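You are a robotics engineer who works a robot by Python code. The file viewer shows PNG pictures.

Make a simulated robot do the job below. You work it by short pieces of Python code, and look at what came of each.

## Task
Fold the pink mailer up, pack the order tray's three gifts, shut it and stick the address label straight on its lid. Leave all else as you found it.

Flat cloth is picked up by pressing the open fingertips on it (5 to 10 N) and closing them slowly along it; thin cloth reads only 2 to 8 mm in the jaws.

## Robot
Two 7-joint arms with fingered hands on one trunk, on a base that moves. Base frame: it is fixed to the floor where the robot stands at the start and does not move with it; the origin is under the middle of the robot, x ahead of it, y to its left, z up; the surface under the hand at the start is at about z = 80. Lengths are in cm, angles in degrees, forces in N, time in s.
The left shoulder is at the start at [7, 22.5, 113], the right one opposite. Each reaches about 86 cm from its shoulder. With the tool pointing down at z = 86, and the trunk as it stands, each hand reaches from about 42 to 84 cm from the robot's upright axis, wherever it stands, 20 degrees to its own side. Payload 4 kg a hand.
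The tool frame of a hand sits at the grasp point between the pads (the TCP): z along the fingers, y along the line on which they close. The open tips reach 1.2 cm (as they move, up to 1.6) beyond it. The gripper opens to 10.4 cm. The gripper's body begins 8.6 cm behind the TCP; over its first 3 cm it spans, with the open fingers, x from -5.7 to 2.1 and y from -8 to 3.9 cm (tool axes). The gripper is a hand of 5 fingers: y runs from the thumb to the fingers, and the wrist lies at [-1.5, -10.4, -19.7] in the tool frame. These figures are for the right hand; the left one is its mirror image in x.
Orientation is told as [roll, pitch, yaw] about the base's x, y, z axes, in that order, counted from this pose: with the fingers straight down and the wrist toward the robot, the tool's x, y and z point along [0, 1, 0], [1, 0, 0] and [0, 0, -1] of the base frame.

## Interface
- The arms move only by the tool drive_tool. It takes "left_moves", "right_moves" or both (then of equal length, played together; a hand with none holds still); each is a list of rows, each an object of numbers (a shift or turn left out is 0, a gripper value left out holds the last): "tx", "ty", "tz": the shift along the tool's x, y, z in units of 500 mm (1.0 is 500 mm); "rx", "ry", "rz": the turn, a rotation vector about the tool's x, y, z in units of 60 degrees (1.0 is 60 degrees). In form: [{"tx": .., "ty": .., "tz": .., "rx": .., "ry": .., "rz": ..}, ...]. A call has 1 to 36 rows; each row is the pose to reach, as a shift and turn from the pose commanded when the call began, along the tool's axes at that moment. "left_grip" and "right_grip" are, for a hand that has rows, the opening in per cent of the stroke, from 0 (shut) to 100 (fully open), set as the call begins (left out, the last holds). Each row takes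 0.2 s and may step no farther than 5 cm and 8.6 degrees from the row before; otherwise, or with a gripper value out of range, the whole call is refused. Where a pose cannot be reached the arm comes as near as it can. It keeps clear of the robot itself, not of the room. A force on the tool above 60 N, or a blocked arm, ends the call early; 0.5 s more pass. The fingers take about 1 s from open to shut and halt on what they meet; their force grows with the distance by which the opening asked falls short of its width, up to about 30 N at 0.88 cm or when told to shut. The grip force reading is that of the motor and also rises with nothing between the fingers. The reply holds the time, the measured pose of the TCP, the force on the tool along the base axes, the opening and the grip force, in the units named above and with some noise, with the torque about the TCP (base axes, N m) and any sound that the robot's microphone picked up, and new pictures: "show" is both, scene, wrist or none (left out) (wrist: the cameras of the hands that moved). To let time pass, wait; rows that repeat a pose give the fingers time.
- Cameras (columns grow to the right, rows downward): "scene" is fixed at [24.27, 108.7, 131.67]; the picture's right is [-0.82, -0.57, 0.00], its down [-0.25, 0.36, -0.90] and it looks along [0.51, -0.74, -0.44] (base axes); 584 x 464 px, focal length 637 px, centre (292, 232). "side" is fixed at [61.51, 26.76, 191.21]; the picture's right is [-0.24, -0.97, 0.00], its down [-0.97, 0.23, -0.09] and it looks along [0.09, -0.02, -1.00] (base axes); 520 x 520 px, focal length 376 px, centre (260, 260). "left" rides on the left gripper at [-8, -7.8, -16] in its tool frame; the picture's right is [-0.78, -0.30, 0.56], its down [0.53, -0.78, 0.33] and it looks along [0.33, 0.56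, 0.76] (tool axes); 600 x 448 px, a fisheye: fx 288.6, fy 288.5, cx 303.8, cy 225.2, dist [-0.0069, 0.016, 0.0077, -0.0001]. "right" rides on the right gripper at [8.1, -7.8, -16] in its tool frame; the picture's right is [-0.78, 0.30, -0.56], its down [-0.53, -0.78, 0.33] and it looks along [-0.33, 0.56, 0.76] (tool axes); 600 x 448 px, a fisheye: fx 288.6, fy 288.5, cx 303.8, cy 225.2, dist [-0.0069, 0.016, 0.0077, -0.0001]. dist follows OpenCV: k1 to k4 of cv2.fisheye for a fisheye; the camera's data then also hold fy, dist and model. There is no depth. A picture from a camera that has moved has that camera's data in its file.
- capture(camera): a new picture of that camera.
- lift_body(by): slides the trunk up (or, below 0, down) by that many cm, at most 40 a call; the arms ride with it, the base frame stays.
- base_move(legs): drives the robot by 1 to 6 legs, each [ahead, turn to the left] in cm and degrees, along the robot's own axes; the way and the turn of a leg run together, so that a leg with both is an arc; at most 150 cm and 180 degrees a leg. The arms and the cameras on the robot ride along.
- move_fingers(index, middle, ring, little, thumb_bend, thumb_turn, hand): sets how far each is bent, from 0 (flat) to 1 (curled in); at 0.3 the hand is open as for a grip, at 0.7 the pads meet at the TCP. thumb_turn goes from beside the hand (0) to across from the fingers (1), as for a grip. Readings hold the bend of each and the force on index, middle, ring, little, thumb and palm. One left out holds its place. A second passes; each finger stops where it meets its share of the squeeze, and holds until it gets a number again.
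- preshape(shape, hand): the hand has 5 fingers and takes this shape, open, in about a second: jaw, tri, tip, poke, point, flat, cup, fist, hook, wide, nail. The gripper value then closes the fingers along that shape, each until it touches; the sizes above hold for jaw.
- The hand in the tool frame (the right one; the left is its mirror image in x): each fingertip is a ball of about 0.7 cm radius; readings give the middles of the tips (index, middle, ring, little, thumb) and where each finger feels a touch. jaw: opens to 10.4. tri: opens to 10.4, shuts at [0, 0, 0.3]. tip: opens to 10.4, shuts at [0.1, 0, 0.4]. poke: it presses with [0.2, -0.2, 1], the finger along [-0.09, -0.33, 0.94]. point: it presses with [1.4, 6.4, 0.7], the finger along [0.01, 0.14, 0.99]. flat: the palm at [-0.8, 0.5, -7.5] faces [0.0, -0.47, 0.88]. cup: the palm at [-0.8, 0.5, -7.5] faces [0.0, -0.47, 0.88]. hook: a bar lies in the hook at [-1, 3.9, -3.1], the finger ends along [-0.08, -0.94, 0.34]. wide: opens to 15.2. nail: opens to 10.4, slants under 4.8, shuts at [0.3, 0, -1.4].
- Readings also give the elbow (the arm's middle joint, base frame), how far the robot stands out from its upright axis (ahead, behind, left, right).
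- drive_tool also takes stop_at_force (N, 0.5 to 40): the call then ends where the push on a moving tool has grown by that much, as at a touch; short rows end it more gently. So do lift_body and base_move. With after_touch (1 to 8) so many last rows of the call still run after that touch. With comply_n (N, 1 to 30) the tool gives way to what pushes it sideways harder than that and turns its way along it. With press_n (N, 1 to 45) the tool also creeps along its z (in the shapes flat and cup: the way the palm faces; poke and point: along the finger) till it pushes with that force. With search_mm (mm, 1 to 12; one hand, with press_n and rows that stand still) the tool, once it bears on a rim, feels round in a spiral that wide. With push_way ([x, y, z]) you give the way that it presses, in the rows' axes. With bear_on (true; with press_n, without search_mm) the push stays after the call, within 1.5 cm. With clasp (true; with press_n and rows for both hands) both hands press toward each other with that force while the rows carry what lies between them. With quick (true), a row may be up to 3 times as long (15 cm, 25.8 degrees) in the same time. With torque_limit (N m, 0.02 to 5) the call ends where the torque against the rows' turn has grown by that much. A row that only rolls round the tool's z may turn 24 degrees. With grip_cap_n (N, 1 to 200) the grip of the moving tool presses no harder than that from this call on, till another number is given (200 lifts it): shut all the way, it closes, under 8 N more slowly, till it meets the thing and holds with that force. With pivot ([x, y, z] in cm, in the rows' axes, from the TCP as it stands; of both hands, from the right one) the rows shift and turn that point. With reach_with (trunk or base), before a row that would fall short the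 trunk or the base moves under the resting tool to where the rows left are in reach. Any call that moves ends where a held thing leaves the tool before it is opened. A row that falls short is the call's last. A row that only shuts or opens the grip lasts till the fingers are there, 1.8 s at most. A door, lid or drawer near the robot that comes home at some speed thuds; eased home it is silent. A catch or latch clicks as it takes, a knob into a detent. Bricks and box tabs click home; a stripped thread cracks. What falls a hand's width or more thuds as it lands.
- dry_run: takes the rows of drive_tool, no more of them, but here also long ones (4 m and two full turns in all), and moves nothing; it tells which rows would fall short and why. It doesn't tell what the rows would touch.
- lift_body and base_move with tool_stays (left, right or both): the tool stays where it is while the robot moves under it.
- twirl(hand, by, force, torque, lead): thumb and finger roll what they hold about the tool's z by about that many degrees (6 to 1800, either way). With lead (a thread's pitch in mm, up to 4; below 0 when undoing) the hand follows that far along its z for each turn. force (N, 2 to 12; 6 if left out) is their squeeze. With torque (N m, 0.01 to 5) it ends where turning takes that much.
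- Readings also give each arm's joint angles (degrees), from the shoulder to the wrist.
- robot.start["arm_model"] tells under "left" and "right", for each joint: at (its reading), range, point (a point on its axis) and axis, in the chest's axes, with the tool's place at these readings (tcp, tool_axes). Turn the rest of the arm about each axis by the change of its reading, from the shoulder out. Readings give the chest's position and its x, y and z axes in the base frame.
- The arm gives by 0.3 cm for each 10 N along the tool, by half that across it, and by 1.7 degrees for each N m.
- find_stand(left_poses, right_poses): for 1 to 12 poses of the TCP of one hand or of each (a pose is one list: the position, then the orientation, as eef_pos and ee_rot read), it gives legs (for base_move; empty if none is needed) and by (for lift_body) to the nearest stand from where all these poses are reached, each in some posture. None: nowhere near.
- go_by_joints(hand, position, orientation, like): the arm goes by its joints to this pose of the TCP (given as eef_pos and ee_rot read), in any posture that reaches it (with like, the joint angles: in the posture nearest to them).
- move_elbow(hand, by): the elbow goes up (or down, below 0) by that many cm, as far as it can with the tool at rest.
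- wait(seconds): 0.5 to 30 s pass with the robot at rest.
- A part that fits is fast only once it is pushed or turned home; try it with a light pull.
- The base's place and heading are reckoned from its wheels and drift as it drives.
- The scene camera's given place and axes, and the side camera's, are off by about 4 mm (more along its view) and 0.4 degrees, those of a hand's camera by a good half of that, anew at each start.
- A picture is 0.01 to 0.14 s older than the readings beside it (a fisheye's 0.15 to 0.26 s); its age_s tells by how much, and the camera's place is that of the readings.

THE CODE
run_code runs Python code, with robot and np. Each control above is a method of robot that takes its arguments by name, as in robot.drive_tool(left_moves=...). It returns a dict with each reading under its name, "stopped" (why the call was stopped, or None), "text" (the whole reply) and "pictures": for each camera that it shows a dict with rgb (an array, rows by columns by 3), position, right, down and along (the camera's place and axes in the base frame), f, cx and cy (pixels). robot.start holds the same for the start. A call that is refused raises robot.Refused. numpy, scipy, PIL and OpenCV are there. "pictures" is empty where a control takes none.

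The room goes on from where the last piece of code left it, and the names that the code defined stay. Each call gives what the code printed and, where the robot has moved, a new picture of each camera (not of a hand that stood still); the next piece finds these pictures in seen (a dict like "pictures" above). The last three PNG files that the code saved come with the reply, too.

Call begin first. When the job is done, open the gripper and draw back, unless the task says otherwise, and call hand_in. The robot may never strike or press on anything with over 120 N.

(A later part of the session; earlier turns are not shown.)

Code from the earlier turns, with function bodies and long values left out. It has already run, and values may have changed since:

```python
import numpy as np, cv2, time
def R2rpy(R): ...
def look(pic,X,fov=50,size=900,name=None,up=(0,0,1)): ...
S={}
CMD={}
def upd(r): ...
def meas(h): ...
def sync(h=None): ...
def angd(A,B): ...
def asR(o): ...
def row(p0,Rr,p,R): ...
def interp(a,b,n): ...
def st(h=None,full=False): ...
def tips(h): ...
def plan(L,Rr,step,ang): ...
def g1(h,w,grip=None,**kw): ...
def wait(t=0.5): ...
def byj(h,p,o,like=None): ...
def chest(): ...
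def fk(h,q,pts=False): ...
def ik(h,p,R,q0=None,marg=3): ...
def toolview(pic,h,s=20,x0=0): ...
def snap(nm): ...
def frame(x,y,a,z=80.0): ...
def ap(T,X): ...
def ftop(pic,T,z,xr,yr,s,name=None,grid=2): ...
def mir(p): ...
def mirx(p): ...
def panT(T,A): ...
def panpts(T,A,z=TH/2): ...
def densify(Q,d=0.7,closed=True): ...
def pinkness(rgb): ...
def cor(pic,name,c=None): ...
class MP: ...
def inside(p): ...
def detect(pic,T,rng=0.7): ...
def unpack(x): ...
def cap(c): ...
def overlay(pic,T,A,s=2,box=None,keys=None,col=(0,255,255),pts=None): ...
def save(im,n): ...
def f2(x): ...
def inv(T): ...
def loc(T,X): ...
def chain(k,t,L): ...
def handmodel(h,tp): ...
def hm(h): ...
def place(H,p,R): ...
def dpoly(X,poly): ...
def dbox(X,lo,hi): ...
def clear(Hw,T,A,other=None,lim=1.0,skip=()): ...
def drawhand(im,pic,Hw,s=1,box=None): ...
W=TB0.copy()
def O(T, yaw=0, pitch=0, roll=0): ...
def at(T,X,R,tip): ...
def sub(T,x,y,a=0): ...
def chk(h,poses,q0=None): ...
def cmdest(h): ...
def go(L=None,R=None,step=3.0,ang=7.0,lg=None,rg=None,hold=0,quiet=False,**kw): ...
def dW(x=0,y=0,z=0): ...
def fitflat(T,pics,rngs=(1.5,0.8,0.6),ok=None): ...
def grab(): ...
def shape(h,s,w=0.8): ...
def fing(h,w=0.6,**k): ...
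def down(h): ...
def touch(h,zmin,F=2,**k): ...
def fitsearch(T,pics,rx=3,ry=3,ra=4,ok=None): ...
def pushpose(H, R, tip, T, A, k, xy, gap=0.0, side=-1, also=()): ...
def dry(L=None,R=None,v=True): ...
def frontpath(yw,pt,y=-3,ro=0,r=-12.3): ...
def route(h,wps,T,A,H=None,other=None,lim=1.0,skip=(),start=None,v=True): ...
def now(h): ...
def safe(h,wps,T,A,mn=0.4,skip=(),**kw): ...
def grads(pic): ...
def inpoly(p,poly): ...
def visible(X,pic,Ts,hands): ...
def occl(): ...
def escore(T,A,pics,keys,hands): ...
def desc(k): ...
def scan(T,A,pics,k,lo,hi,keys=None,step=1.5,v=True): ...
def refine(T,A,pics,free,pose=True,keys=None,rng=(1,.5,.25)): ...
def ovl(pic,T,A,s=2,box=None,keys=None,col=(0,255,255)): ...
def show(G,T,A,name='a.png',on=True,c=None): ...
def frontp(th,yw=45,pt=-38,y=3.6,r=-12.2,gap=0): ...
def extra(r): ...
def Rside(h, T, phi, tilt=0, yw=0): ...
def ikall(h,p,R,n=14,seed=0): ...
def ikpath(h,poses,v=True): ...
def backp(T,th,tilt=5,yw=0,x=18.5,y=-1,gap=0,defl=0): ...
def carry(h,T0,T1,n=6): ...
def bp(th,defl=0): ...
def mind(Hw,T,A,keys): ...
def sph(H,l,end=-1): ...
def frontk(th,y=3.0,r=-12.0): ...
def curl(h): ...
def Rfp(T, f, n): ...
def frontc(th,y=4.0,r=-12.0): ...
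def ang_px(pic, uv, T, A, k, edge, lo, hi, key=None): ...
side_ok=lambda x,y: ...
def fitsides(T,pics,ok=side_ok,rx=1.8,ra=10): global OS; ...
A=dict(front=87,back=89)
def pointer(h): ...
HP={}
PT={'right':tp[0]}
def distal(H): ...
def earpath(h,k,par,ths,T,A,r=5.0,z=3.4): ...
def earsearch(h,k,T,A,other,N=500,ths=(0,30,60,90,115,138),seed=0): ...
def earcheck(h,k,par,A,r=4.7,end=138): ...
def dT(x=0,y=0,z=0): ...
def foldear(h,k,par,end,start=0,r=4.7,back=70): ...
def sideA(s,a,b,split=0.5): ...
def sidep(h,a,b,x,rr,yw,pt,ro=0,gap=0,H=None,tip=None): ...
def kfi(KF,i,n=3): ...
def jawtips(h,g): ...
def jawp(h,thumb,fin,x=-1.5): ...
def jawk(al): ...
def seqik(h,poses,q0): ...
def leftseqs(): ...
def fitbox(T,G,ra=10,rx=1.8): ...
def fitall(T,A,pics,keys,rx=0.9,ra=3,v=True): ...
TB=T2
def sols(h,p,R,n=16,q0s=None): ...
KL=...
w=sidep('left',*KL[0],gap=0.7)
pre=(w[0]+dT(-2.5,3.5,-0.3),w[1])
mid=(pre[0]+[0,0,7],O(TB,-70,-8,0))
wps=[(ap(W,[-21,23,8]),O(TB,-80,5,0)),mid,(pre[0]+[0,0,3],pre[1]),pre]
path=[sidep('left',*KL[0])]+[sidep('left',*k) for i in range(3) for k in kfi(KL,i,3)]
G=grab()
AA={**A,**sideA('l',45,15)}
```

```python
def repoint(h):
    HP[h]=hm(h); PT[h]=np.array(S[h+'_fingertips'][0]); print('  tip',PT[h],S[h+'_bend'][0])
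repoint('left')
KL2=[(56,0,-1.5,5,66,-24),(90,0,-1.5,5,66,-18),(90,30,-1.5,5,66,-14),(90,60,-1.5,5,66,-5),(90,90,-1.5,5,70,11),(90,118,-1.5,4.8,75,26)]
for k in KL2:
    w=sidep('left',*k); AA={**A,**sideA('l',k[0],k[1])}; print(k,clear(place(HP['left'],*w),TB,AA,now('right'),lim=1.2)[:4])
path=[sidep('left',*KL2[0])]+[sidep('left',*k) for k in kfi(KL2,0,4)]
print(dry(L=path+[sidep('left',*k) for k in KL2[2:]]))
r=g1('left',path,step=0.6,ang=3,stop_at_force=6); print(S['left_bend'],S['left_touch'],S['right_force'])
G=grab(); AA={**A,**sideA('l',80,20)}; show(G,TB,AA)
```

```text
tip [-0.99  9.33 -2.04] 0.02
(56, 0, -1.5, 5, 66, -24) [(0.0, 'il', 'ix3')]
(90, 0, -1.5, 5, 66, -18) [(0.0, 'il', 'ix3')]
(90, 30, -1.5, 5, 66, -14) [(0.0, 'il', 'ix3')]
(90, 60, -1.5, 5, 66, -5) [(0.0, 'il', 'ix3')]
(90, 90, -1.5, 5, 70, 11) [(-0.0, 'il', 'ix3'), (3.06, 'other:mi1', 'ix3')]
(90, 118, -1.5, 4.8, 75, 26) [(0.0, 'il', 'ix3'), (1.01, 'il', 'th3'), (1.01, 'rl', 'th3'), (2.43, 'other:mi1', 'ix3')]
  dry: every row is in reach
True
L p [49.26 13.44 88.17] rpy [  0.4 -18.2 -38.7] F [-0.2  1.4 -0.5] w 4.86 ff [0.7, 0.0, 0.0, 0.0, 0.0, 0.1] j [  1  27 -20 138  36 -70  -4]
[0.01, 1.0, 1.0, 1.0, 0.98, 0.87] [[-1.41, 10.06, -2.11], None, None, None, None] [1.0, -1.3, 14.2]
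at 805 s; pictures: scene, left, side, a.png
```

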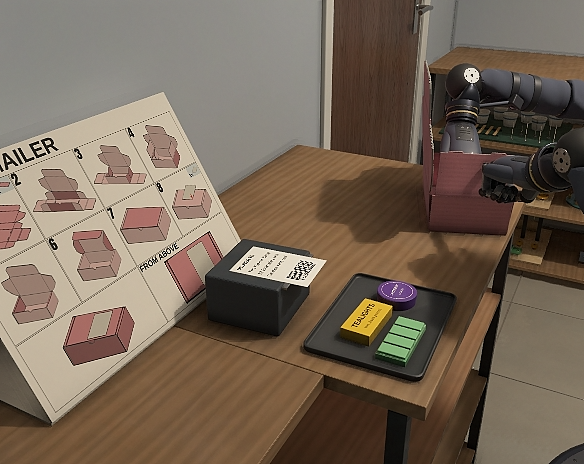

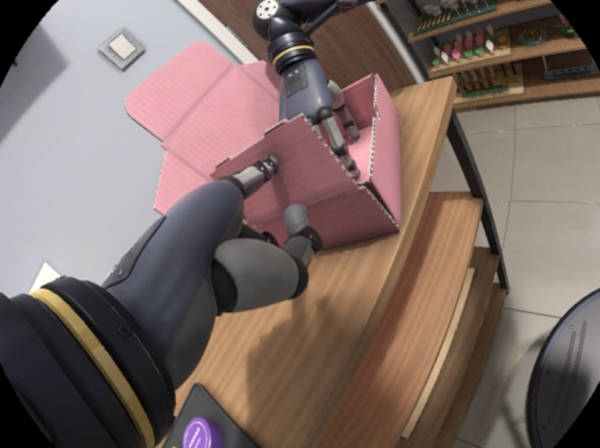

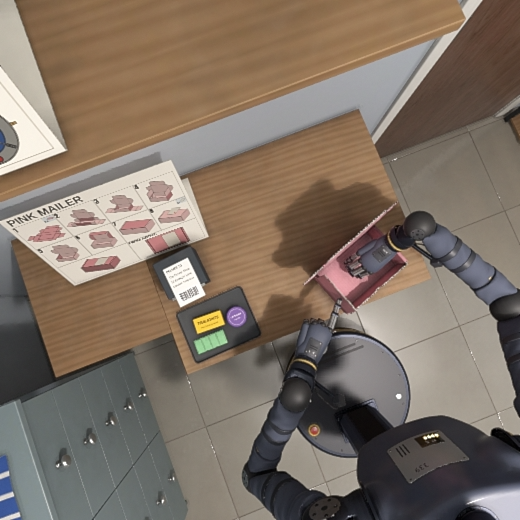

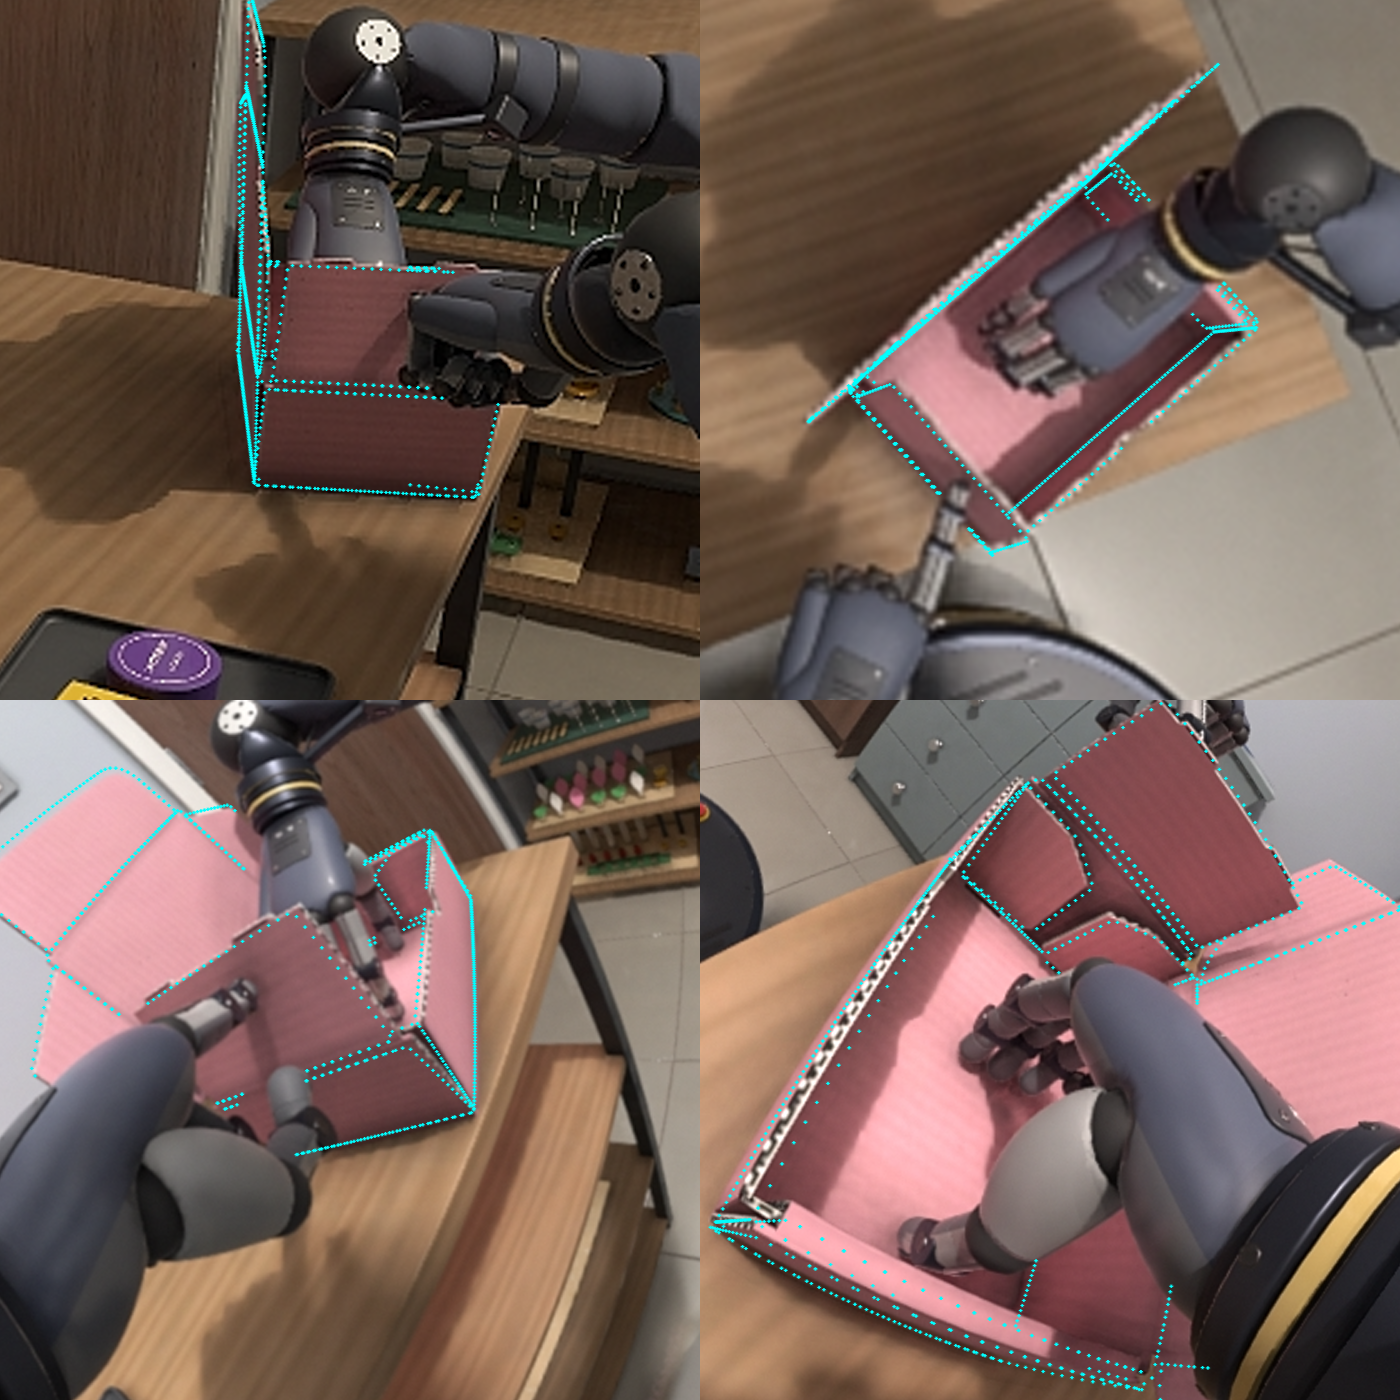

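```python
for b in (60,75,90,105,118):
    print(b,[c for c in clear(now('right'),TB,{**A,**sideA('l',92,b)},None,lim=3) if c[1]=='il'])
repoint('left')
for i in range(1,5):
    path=[sidep('left',*k) for k in kfi(KL2,i,4)]
    r=g1('left',path,step=0.45,ang=3,stop_at_force=7); print(S['left_bend'][0],S['left_touch'][0],S['right_force'],S['right_finger forces'])
    if r['stopped']: break
    if abs(S['left_fingertips'][0][1]-PT['left'][1])>0.25: repoint('left')
G=grab(); AA={**A,**sideA('l',90,118)}; show(G,TB,AA)
```

```text
60 []
75 [(2.0, 'il', 'mi1'), (2.13, 'il', 'ri1'), (2.76, 'il', 'ix1'), (2.91, 'il', 'li1')]
90 [(0.81, 'il', 'mi1'), (0.94, 'il', 'ri1'), (1.69, 'il', 'ix1'), (2.01, 'il', 'li2')]
105 [(0.2, 'il', 'mi1'), (0.74, 'il', 'ri2'), (1.37, 'il', 'ix1'), (1.71, 'il', 'li2')]
118 [(0.9, 'il', 'mi2'), (1.28, 'il', 'ri2'), (1.82, 'il', 'ix2'), (1.97, 'il', 'li3')]
  tip [-0.97  9.27 -2.19] 0.01
L p [50.43 11.18 87.91] rpy [  0.1 -14.1 -38.7] F [-1.6  1.8  0.4] w 4.86 ff [1.8, 0.0, 0.0, 0.0, 0.1, 0.0] j [  8  22 -26 136  31 -78  -1]
0.01 [-1.31, 9.89, -1.88] [0.2, 0.2, 14.3] [6.0, 0.3, 0.0, 0.0, 8.1, 0.1]
L p [51.03  9.44 87.89] rpy [  0.   -5.3 -38.9] F [-0.9  1.7  0.9] w 4.88 ff [1.8, 0.0, 0.0, 0.0, 0.0, 0.0] j [ 17  17 -32 131  29 -91   4]
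0.01 [-1.04, 9.51, -1.62] [0.5, -0.6, 14.1] [7.2, 0.2, 0.0, 0.0, 6.6, 0.0]
L p [51.61  9.06 88.06] rpy [ -0.2  11.1 -42.9] F [-0.3  0.7  1.6] w 4.95 ff [1.6, 0.1, 0.0, 0.1, 0.1, 0.0] j [  32   14  -40  120   37 -105    8]
0.0 [-1.07, 9.57, -1.53] [0.3, -0.6, 14.5] [7.0, 0.1, 0.0, 0.1, 7.5, 0.0]
L p [52.32  9.79 88.21] rpy [  0.   25.7 -47.7] F [ 0.7 -0.6  2.3] w 5.01 ff [2.2, 0.0, 0.0, 0.0, 0.0, 0.0] j [  49   17  -54  108   53 -107   14]
0.0 [-0.95, 9.6, -1.82] [0.8, -0.3, 14.4] [5.6, 0.2, 0.1, 0.0, 7.8, 0.0]
at 813 s; pictures: scene, left, side, a.png
```

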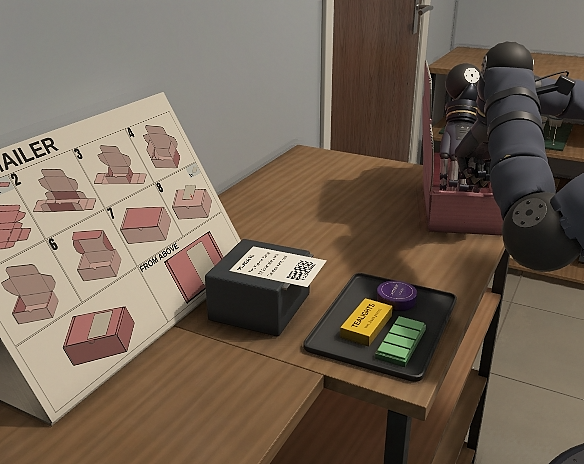

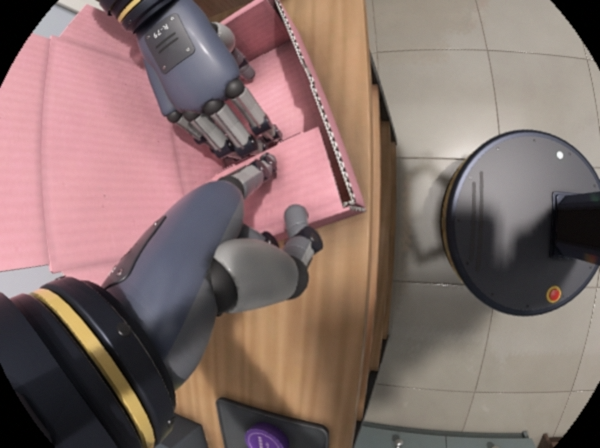

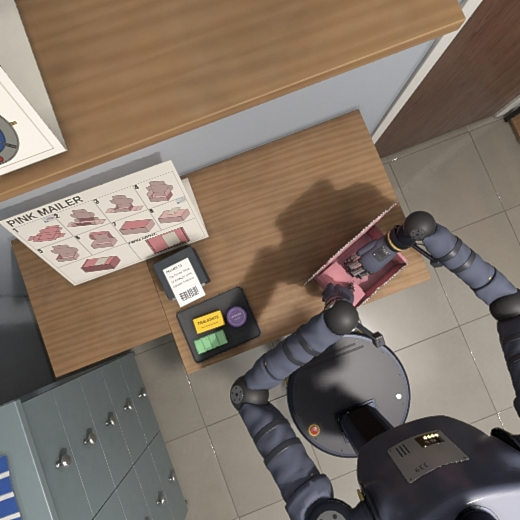

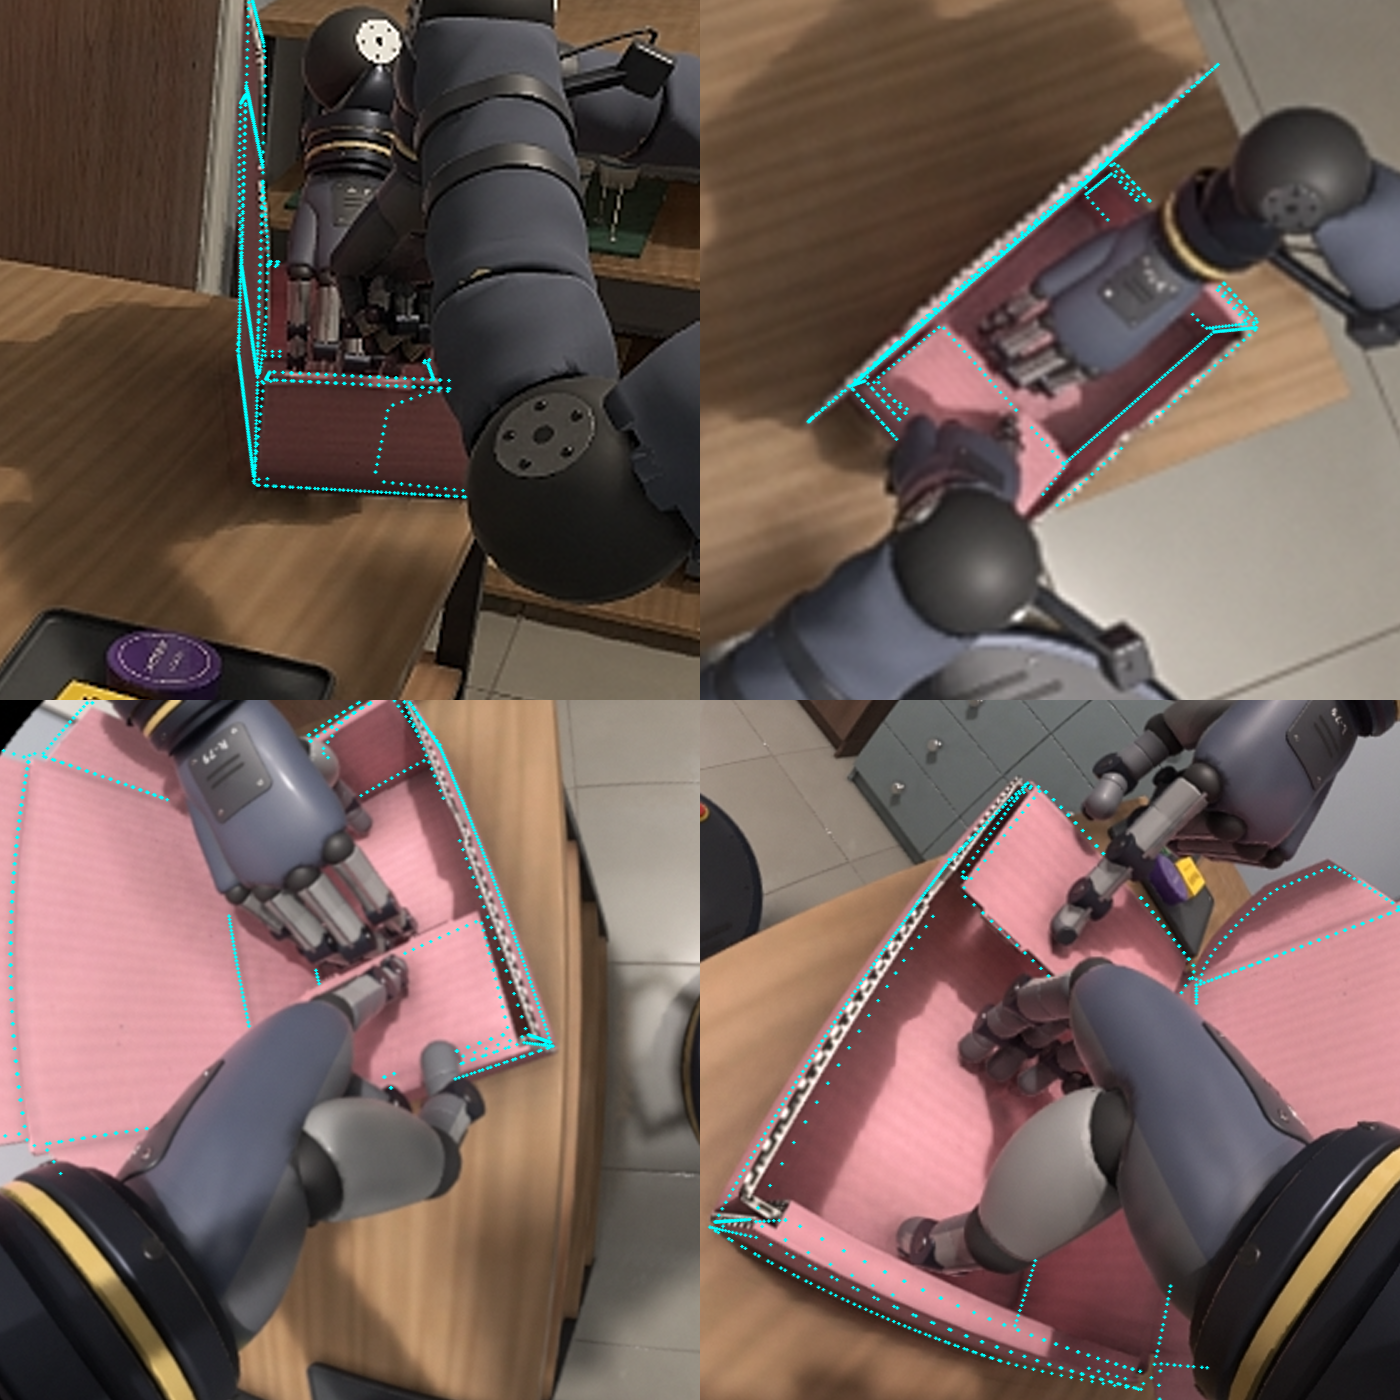

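```python
back=[(90,105,-1.5,4.9,73,18),(88,90,-1.5,5,70,11),(80,82,-1.5,5,70,5),(72,76,-1.5,5,70,0),(65,70,-1.5,5,70,-3)]
r=g1('left',[sidep('left',*k) for k in back],step=0.6,ang=3,stop_at_force=7)
r=g1('left',(CMD['left'][0]+dT(-1,3,5),None),step=1.2,stop_at_force=5)
wait(0.5); G=grab()
best=max(((escore(TB,{**A,**sideA('l',a,b,0.8)},[G['scene'],G['side'],G['right'],G['left']],('ol','rl','il'),occl()),a,b) for a in range(60,84,3) for b in range(66,96,4))); print(best)
A.update(sideA('l',best[1],best[2],0.8)); show(G,TB,A)
```

```text
L p [49.65 13.72 88.47] rpy [ -0.3  -2.3 -42.9] F [ 0.9 -0.1 -0.2] w 5.33 ff [0.2, 0.0, 0.0, 0.0, 0.0, 0.0] j [ 32  41 -45 133  47 -77  16]
L p [47.35 15.74 93.66] rpy [ -0.1  -2.6 -42.9] F [0.2 0.  0.2] w 5.35 ff [0.1, 0.0, 0.0, 0.1, 0.0, 0.1] j [ 35  46 -38 140  56 -82  19]
(np.float64(346.6365525937965), 63, 70)
at 821 s; pictures: scene, left, side, a.png
```

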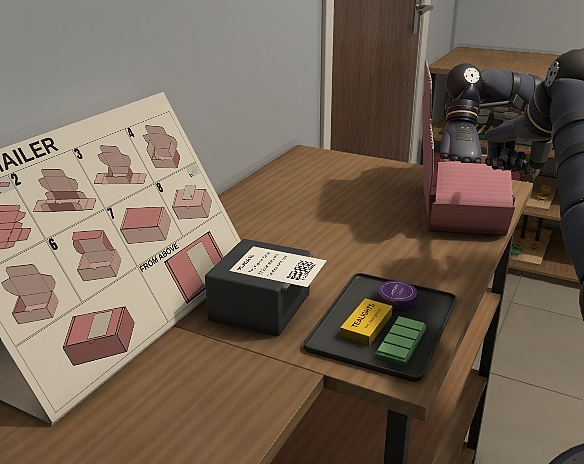

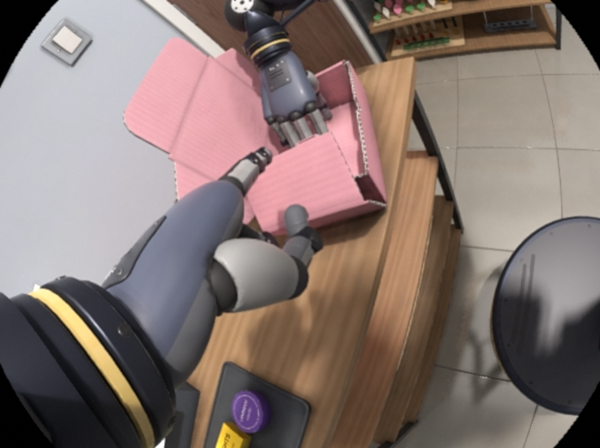

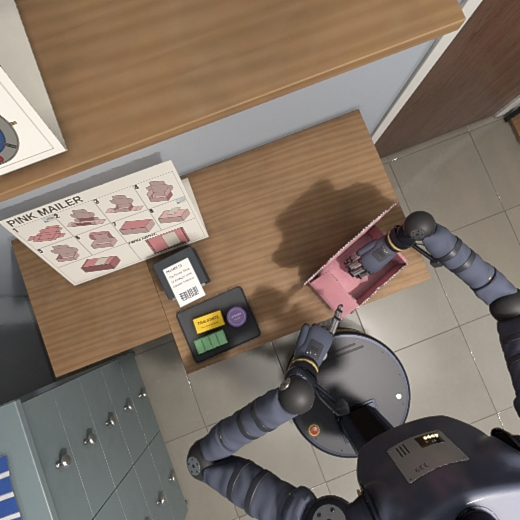

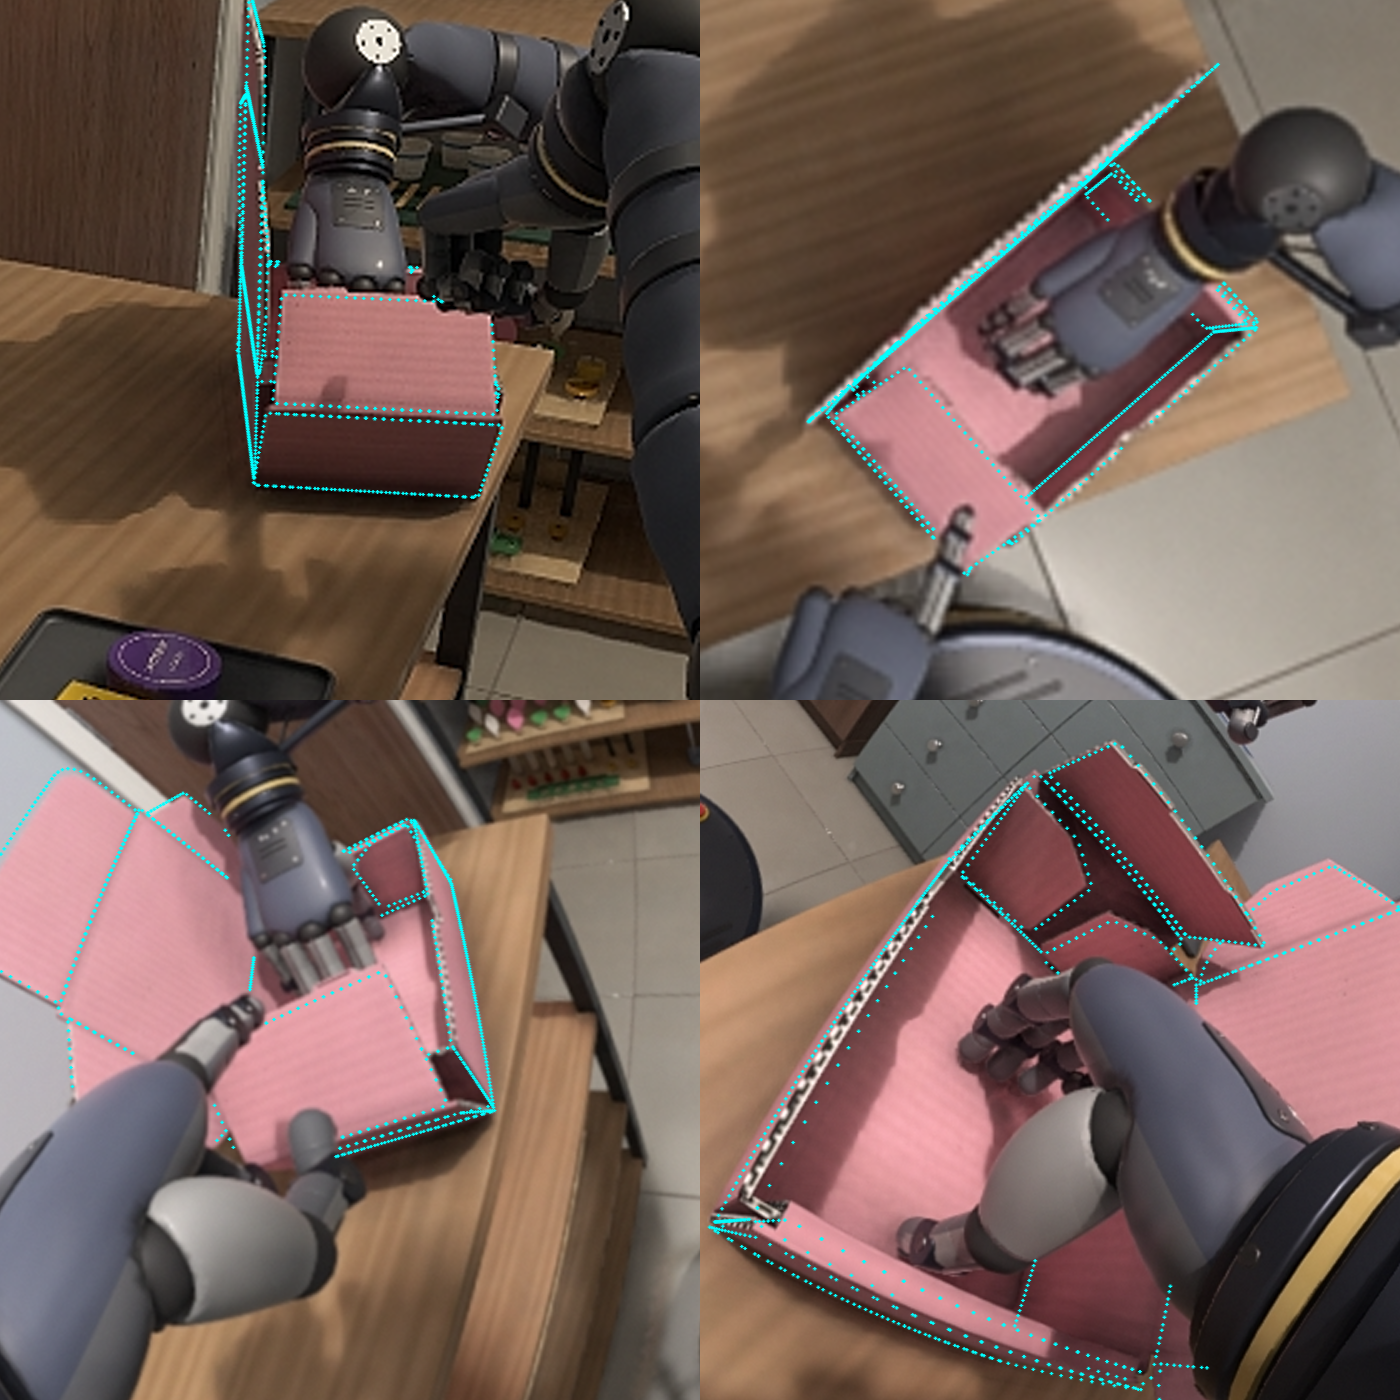

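```python
safe('left',[(ap(TB,[-1.5,20,15]),O(TB,-85,-15,0))],TB,A,step=1.5,ang=5,stop_at_force=5)
shape('left','jaw'); st('left')
def jawab(a,b,r=4.8,gap=0.0,gt=0.0,rt=4.5):
    ar=np.radians(a); wd=np.array([-np.cos(ar),np.sin(ar)]); wn=np.array([-np.sin(ar),-np.cos(ar)])
    th=wd*rt+wn*(0.92+gt)
    AA={**A,**sideA('l',a,b,0.8)}; X=loc(TB,ap(panT(TB,AA)['il'],[0,18.55+r,-0.7-gap]))
    return th,np.array([10.8-X[1],X[2]])
seq=[(63,70,7.8,1.2,0.6),(70,70,7,0.8,0),(78,70,6,0.4,0),(85,72,5.2,0.1,0),(90,78,4.8,0,0)]
ws=[]
for s in seq:
    th,fn=jawab(*s); w,g=jawp('left',th,fn); ws.append(w); AA={**A,**sideA('l',s[0],s[1],0.8)}
    print(s,th.round(1),fn.round(1),round(g),R2rpy(w[1]).round(),clear(place(handmodel('left',jawtips('left',g)),*w),TB,AA,now('right'),lim=1.0)[:5])
for al in (-12,5,20,44,72,88):
    w,g=jawp('left',*jawk(al)); ws.append(w); print(al,np.round(jawk(al),1).tolist(),round(g),clear(place(handmodel('left',jawtips('left',g)),*w),TB,{**A,**sideA('l',90,90+al,0.6)},now('right'),lim=0.6)[:5])
r=seqik('left',ws,S['left_joint angles']); print(r[:3]); print(np.c_[r[4],r[3]].astype(int)); dry(L=ws)
```

```text
route l {}
L p [51.36 15.04 95.  ] rpy [  0.1 -15.1 -58.1] F [-0.3  0.   0. ] w 5.35 ff [0.0, 0.0, 0.1, 0.0, 0.0, 0.0] j [ 32  48 -34 130  72 -64  -7]
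L p [51.34 15.03 95.02] rpy [  0.2 -15.2 -58. ] F [-0.8  0.1  0.3] w 10.38 ff [0.0, 0.0, 0.1, 0.1, 0.0, 0.0] j [ 32  48 -33 130  72 -64  -7]
(63, 70, 7.8, 1.2, 0.6) [-3.4  3.3] [ 0.9 14. ] 98 [  0. -68. -63.] [(0.82, 'ol', 'th3')]
(70, 70, 7, 0.8, 0) [-2.4  3.9] [ 2.3 13. ] 85 [ -0. -63. -63.] [(0.22, 'ol', 'th3'), (0.73, 'il', 'mi3'), (0.74, 'il', 'ix3')]
(78, 70, 6, 0.4, 0) [-1.8  4.2] [ 3.4 11.7] 74 [  0. -55. -63.] [(0.21, 'ol', 'th3'), (0.32, 'il', 'mi3'), (0.34, 'il', 'ix3'), (0.77, 'il', 'ri3')]
(85, 72, 5.2, 0.1, 0) [-1.3  4.4] [ 4.3 10.4] 65 [ -0. -47. -63.] [(0.02, 'il', 'mi3'), (0.04, 'il', 'ix3'), (0.2, 'ol', 'th3'), (0.46, 'il', 'ri3'), (0.93, 'efl', 'th3')]
(90, 78, 4.8, 0, 0) [-0.9  4.5] [5.1 9.3] 60 [  0. -38. -63.] [(-0.07, 'il', 'mi3'), (-0.06, 'il', 'ix3'), (0.19, 'ol', 'th3'), (0.36, 'il', 'ri3'), (0.53, 'efl', 'th3')]
-12 [[-0.9, 4.5], [4.9, 9.1]] 57 [(-0.39, 'il', 'mi3'), (-0.38, 'il', 'ix3'), (0.05, 'il', 'ri3'), (0.19, 'ol', 'th3'), (0.53, 'efl', 'th3')]
5 [[-0.9, 4.2], [5.2, 7.7]] 54 [(-0.34, 'il', 'mi3'), (-0.33, 'il', 'ix3'), (0.07, 'il', 'ri3'), (0.18, 'ol', 'th3'), (0.53, 'efl', 'th3')]
20 [[-0.9, 4.0], [5.1, 6.4]] 49 [(-0.28, 'il', 'mi3'), (-0.27, 'il', 'ix3'), (0.11, 'il', 'ri3'), (0.17, 'ol', 'th3'), (0.52, 'efl', 'th3')]
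44 [[-0.9, 3.7], [4.3, 4.7]] 37 [(-0.16, 'il', 'ix3'), (-0.16, 'il', 'mi3'), (0.16, 'il', 'ri3'), (0.16, 'ol', 'th3'), (0.51, 'efl', 'th3')]
72 [[-0.9, 3.2], [2.7, 3.3]] 21 [(-0.05, 'il', 'ix3'), (-0.03, 'il', 'mi3'), (0.15, 'ol', 'th3'), (0.17, 'il', 'ri3'), (0.49, 'efl', 'th3')]
88 [[-0.9, 3.0], [1.5, 2.9]] 9 [(-0.44, 'ebl', 'ri3'), (-0.02, 'ebl', 'li3'), (-0.02, 'il', 'ix3'), (0.01, 'il', 'mi3'), (0.12, 'il', 'ri3')]
(np.float64(0.0), np.float64(0.0), array([ 64,  30, 113,  32,  55,  24,  84]))
[[ -2   7  -5 101 109 -63 -88 -50  31   4]
 [ -1   8  -8 104 103 -60 -82 -50  32   4]
 [  1  10 -11 107  93 -57 -72 -48  33   4]
 [  4  12 -14 109  82 -57 -61 -47  34   5]
 [  8  12 -17 111  71 -61 -51 -45  34   5]
 [  8  12 -17 111  70 -61 -50 -45  34   5]
 [ 12  12 -21 112  61 -66 -41 -43  34   6]
 [ 15  12 -24 112  54 -72 -35 -41  34   6]
 [ 21  11 -28 111  47 -81 -28 -38  33   7]
 [ 25  10 -33 108  43 -89 -24 -36  32   8]
 [ 26  10 -34 108  42 -91 -23 -35  32   8]]
  dry: every row is in reach
at 825 s; pictures: scene, left, side
```

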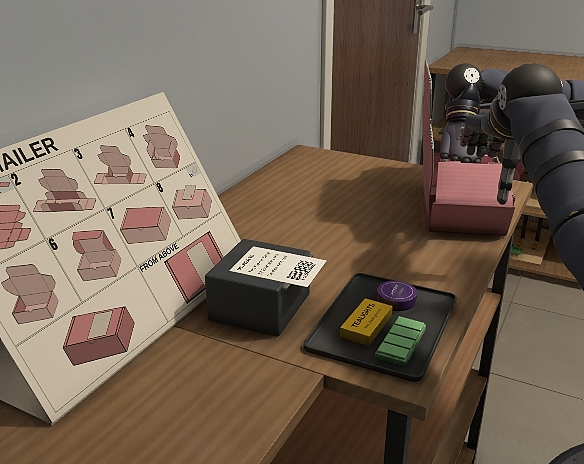

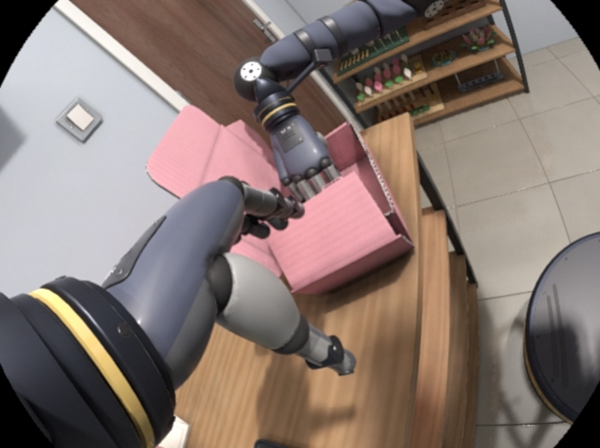

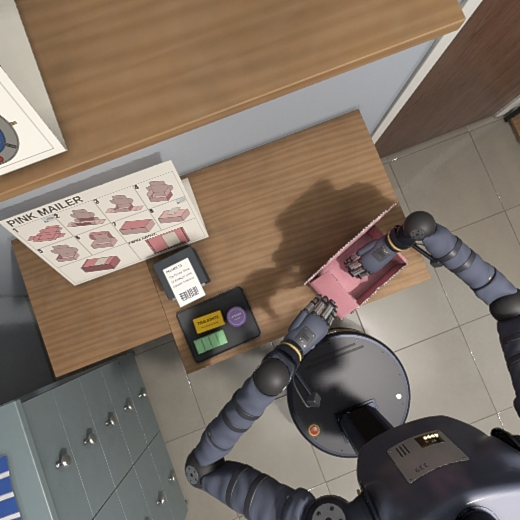

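```python
pre=[((-3.9,3.6),(2.5,13.5),(63,70)),((-2.6,3.9),(3.4,12.9),(69,70))]
ws=[]
for th,fn,(a,b) in pre:
    w,g=jawp('left',np.array(th),np.array(fn)); ws.append((w,g)); print(round(g),R2rpy(w[1]).round(),clear(place(handmodel('left',jawtips('left',g)),*w),TB,{**A,**sideA('l',a,b,0.8)},now('right'),lim=2.5)[:6])
w0=ws[0][0]
safe('left',[(w0[0]+dT(0,3,4),O(TB,-90,-40,0)),(w0[0]+dT(0,2,1),w0[1]),w0],TB,A,step=1.2,ang=4,stop_at_force=4,mn=0.3)
G=grab(); show(G,TB,A)
```

```text
100 [ -0. -57. -63.] [(0.71, 'il', 'ix3'), (0.83, 'il', 'mi3'), (0.98, 'il', 'ri3'), (1.14, 'ol', 'th3'), (1.42, 'rl', 'th3'), (1.84, 'il', 'li3')]
91 [  0. -56. -63.] [(0.32, 'ol', 'th3'), (0.34, 'il', 'ix3'), (0.36, 'il', 'mi3'), (0.59, 'il', 'ri3'), (1.04, 'rl', 'th2'), (1.59, 'il', 'th2')]
  route l {'il': (0.76, 'ix3', 2)}
L p [55.06  7.6  88.73] rpy [  0.2 -56.9 -62.9] F [ 0.2 -0.1 -0.3] w 10.38 ff [0.1, 0.0, 0.0, 0.0, 0.0, 0.1] j [  5  27 -24 108 112 -41 -80]
at 829 s; pictures: scene, left, side, a.png
```

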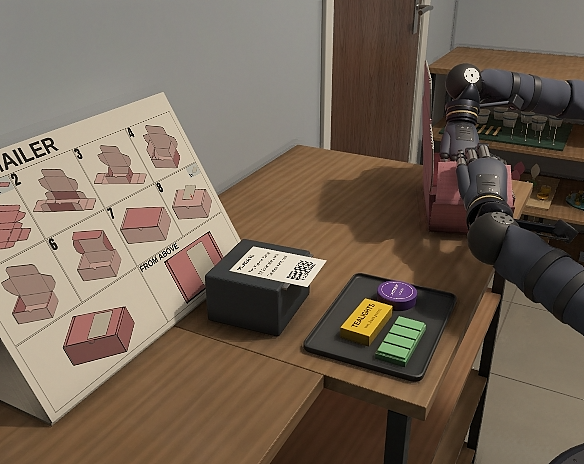

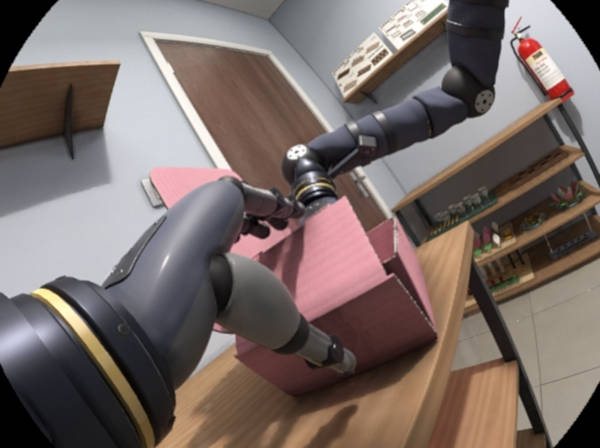

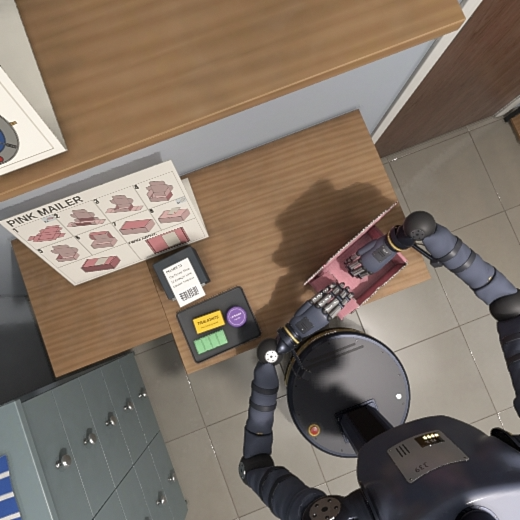

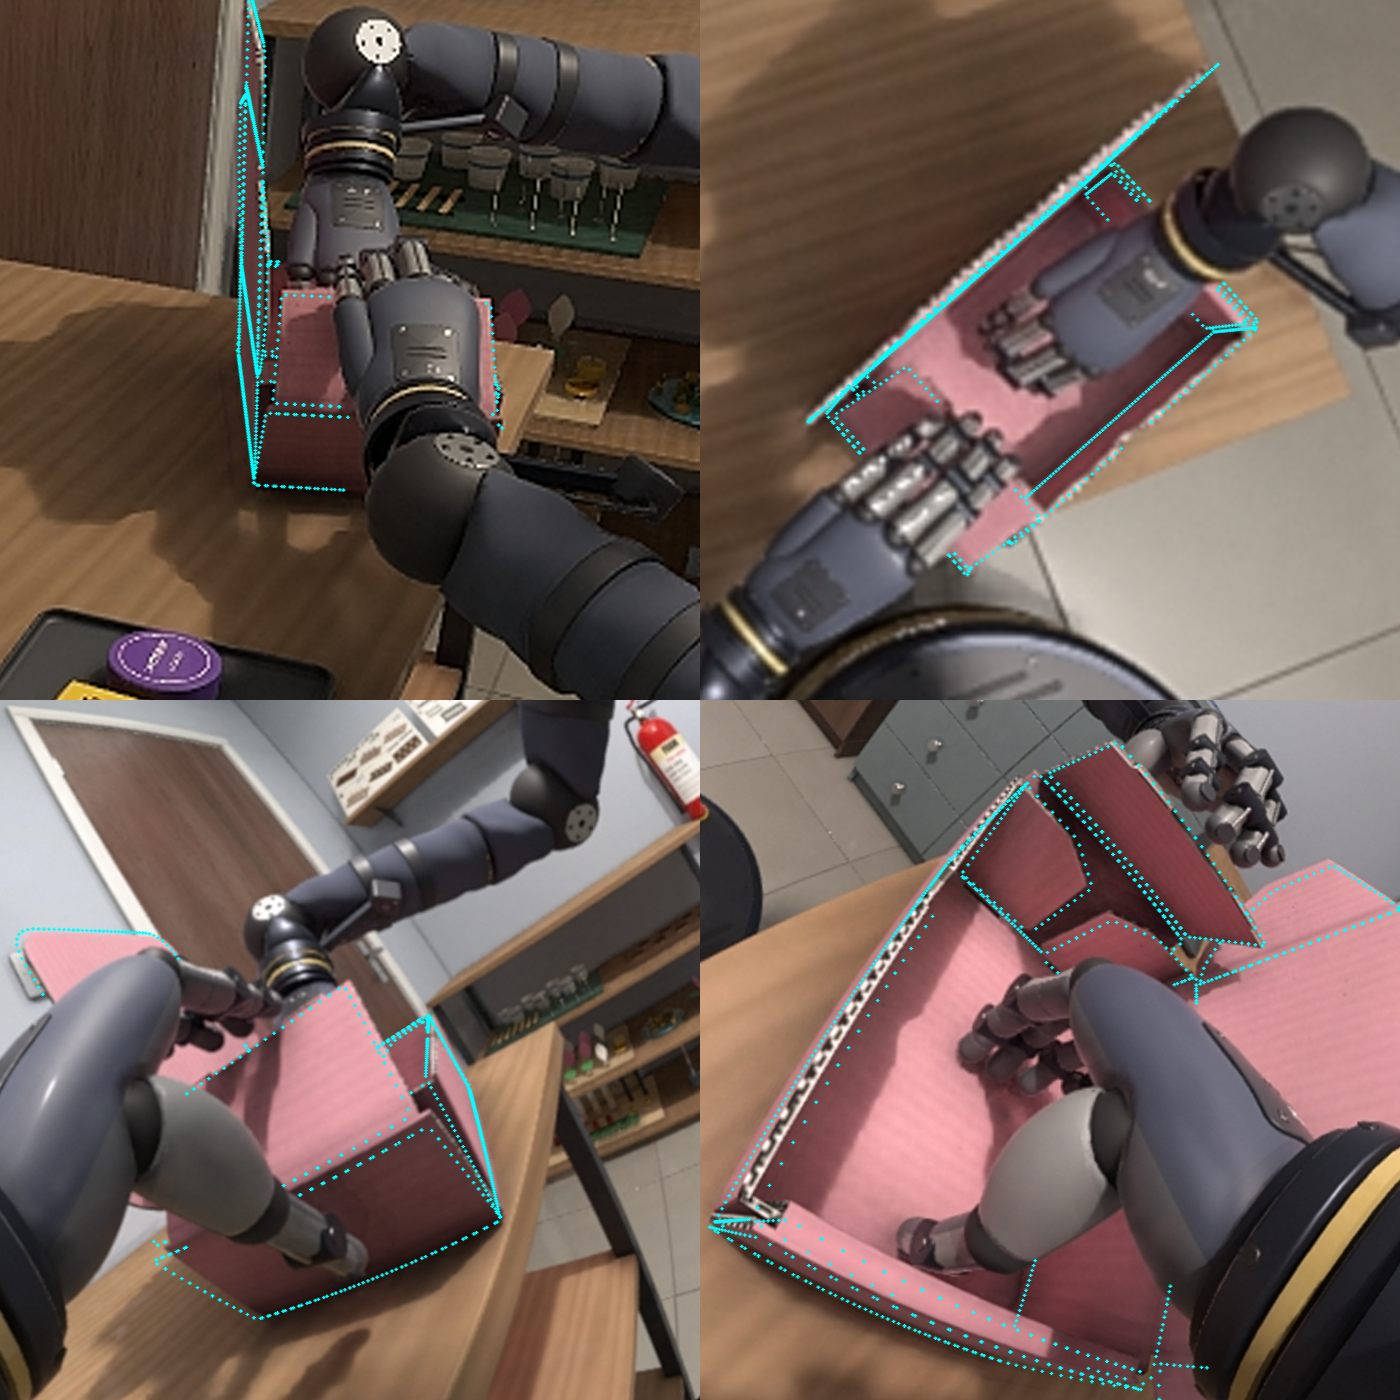

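```python
ks=[(np.array((-2.6,3.9)),np.array((3.4,12.9)))]+[jawab(*s) for s in [(74,70,6.6,0.6,0),(78,70,6,0.4,0),(82,71,5.6,0.25,0),(86,73,5.2,0.1,0),(90,78,4.8,0,0)]]+[jawk(al) for al in (-2,9,20,32,44)]
for th,fn in ks:
    w,g=jawp('left',th,fn)
    r=g1('left',w,grip=float(min(g,100)),step=0.4,ang=3,stop_at_force=9,hold=1)
    if r['stopped']: break
G=grab(); show(G,TB,{**A,**sideA('l',90,134,0.6)}); print(S['right_force'])
```

```text
L p [55.58  6.79 88.59] rpy [  0.1 -56.5 -62.9] F [0.6 0.3 0.3] w 9.45 ff [0.0, 0.1, 0.0, 0.0, 0.3, 0.0] j [  6  27 -26 107 111 -40 -79]
L p [55.59  7.03 88.39] rpy [ -0.6 -57.9 -62.2] F [-2.4  7.4 -0.6] w 8.9 ff [10.0, 2.5, 2.6, 0.0, 19.6, 0.1] j [  5  26 -24 106 113 -41 -81]
L p [55.63  6.67 87.9 ] rpy [ -0.1 -53.9 -62.6] F [-2.6  7.5  0.5] w 8.52 ff [11.6, 3.2, 3.6, 0.0, 24.9, 0.0] j [  7  28 -28 107 108 -38 -76]
L p [55.75  6.25 87.81] rpy [ -0.7 -50.3 -62.2] F [-2.3  7.3 -0.3] w 8.54 ff [12.9, 3.0, 3.4, 0.1, 25.3, 0.0] j [ 10  30 -31 109 102 -36 -68]
L p [56.22  5.83 87.64] rpy [ -0.4 -44.9 -62.6] F [-2.3  7.9 -0.2] w 8.5 ff [13.3, 3.0, 3.0, 0.1, 24.8, 0.0] j [ 16  33 -37 110  93 -34 -56]
L p [56.37  5.21 87.29] rpy [ -0.2 -38.4 -62.6] F [-2.8  7.   0.6] w 8.42 ff [13.0, 2.8, 3.5, 0.2, 24.0, 0.0] j [ 20  34 -40 112  81 -36 -42]
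L p [56.39  5.2  86.53] rpy [ -0.3 -32.9 -62.4] F [-1.4  5.8  0.8] w 8.21 ff [13.3, 2.2, 2.4, 0.0, 21.6, 0.0] j [ 23  33 -42 112  73 -40 -33]
L p [56.4   5.29 86.2 ] rpy [  0.2 -27.2 -62.4] F [-1.3  6.6 -0.2] w 7.4 ff [15.4, 3.3, 4.0, 0.0, 26.2, 0.0] j [ 26  32 -44 113  66 -46 -26]
L p [56.46  5.17 85.77] rpy [  0.2 -21.9 -62.6] F [1.1 6.5 0.7] w 7.13 ff [15.6, 2.2, 4.6, 0.0, 24.5, 0.0] j [ 29  31 -46 112  62 -51 -21]
L p [56.49  5.28 85.28] rpy [  0.5 -16.4 -62.6] F [0.9 6.  0.3] w 5.05 ff [18.1, 2.6, 3.2, 2.6, 26.4, 0.0] j [ 32  29 -48 112  59 -57 -16]
   !! off left 0.52 1.7
L p [56.43  5.07 85.12] rpy [  0.9 -12.1 -63.2] F [4.8 2.1 7. ] w 4.69 ff [19.1, 1.1, 5.9, 6.8, 21.6, 0.0] j [ 35  28 -49 111  57 -62 -14]
[0.8, -3.7, 13.0]
at 841 s; pictures: scene, left, side, a.png
```

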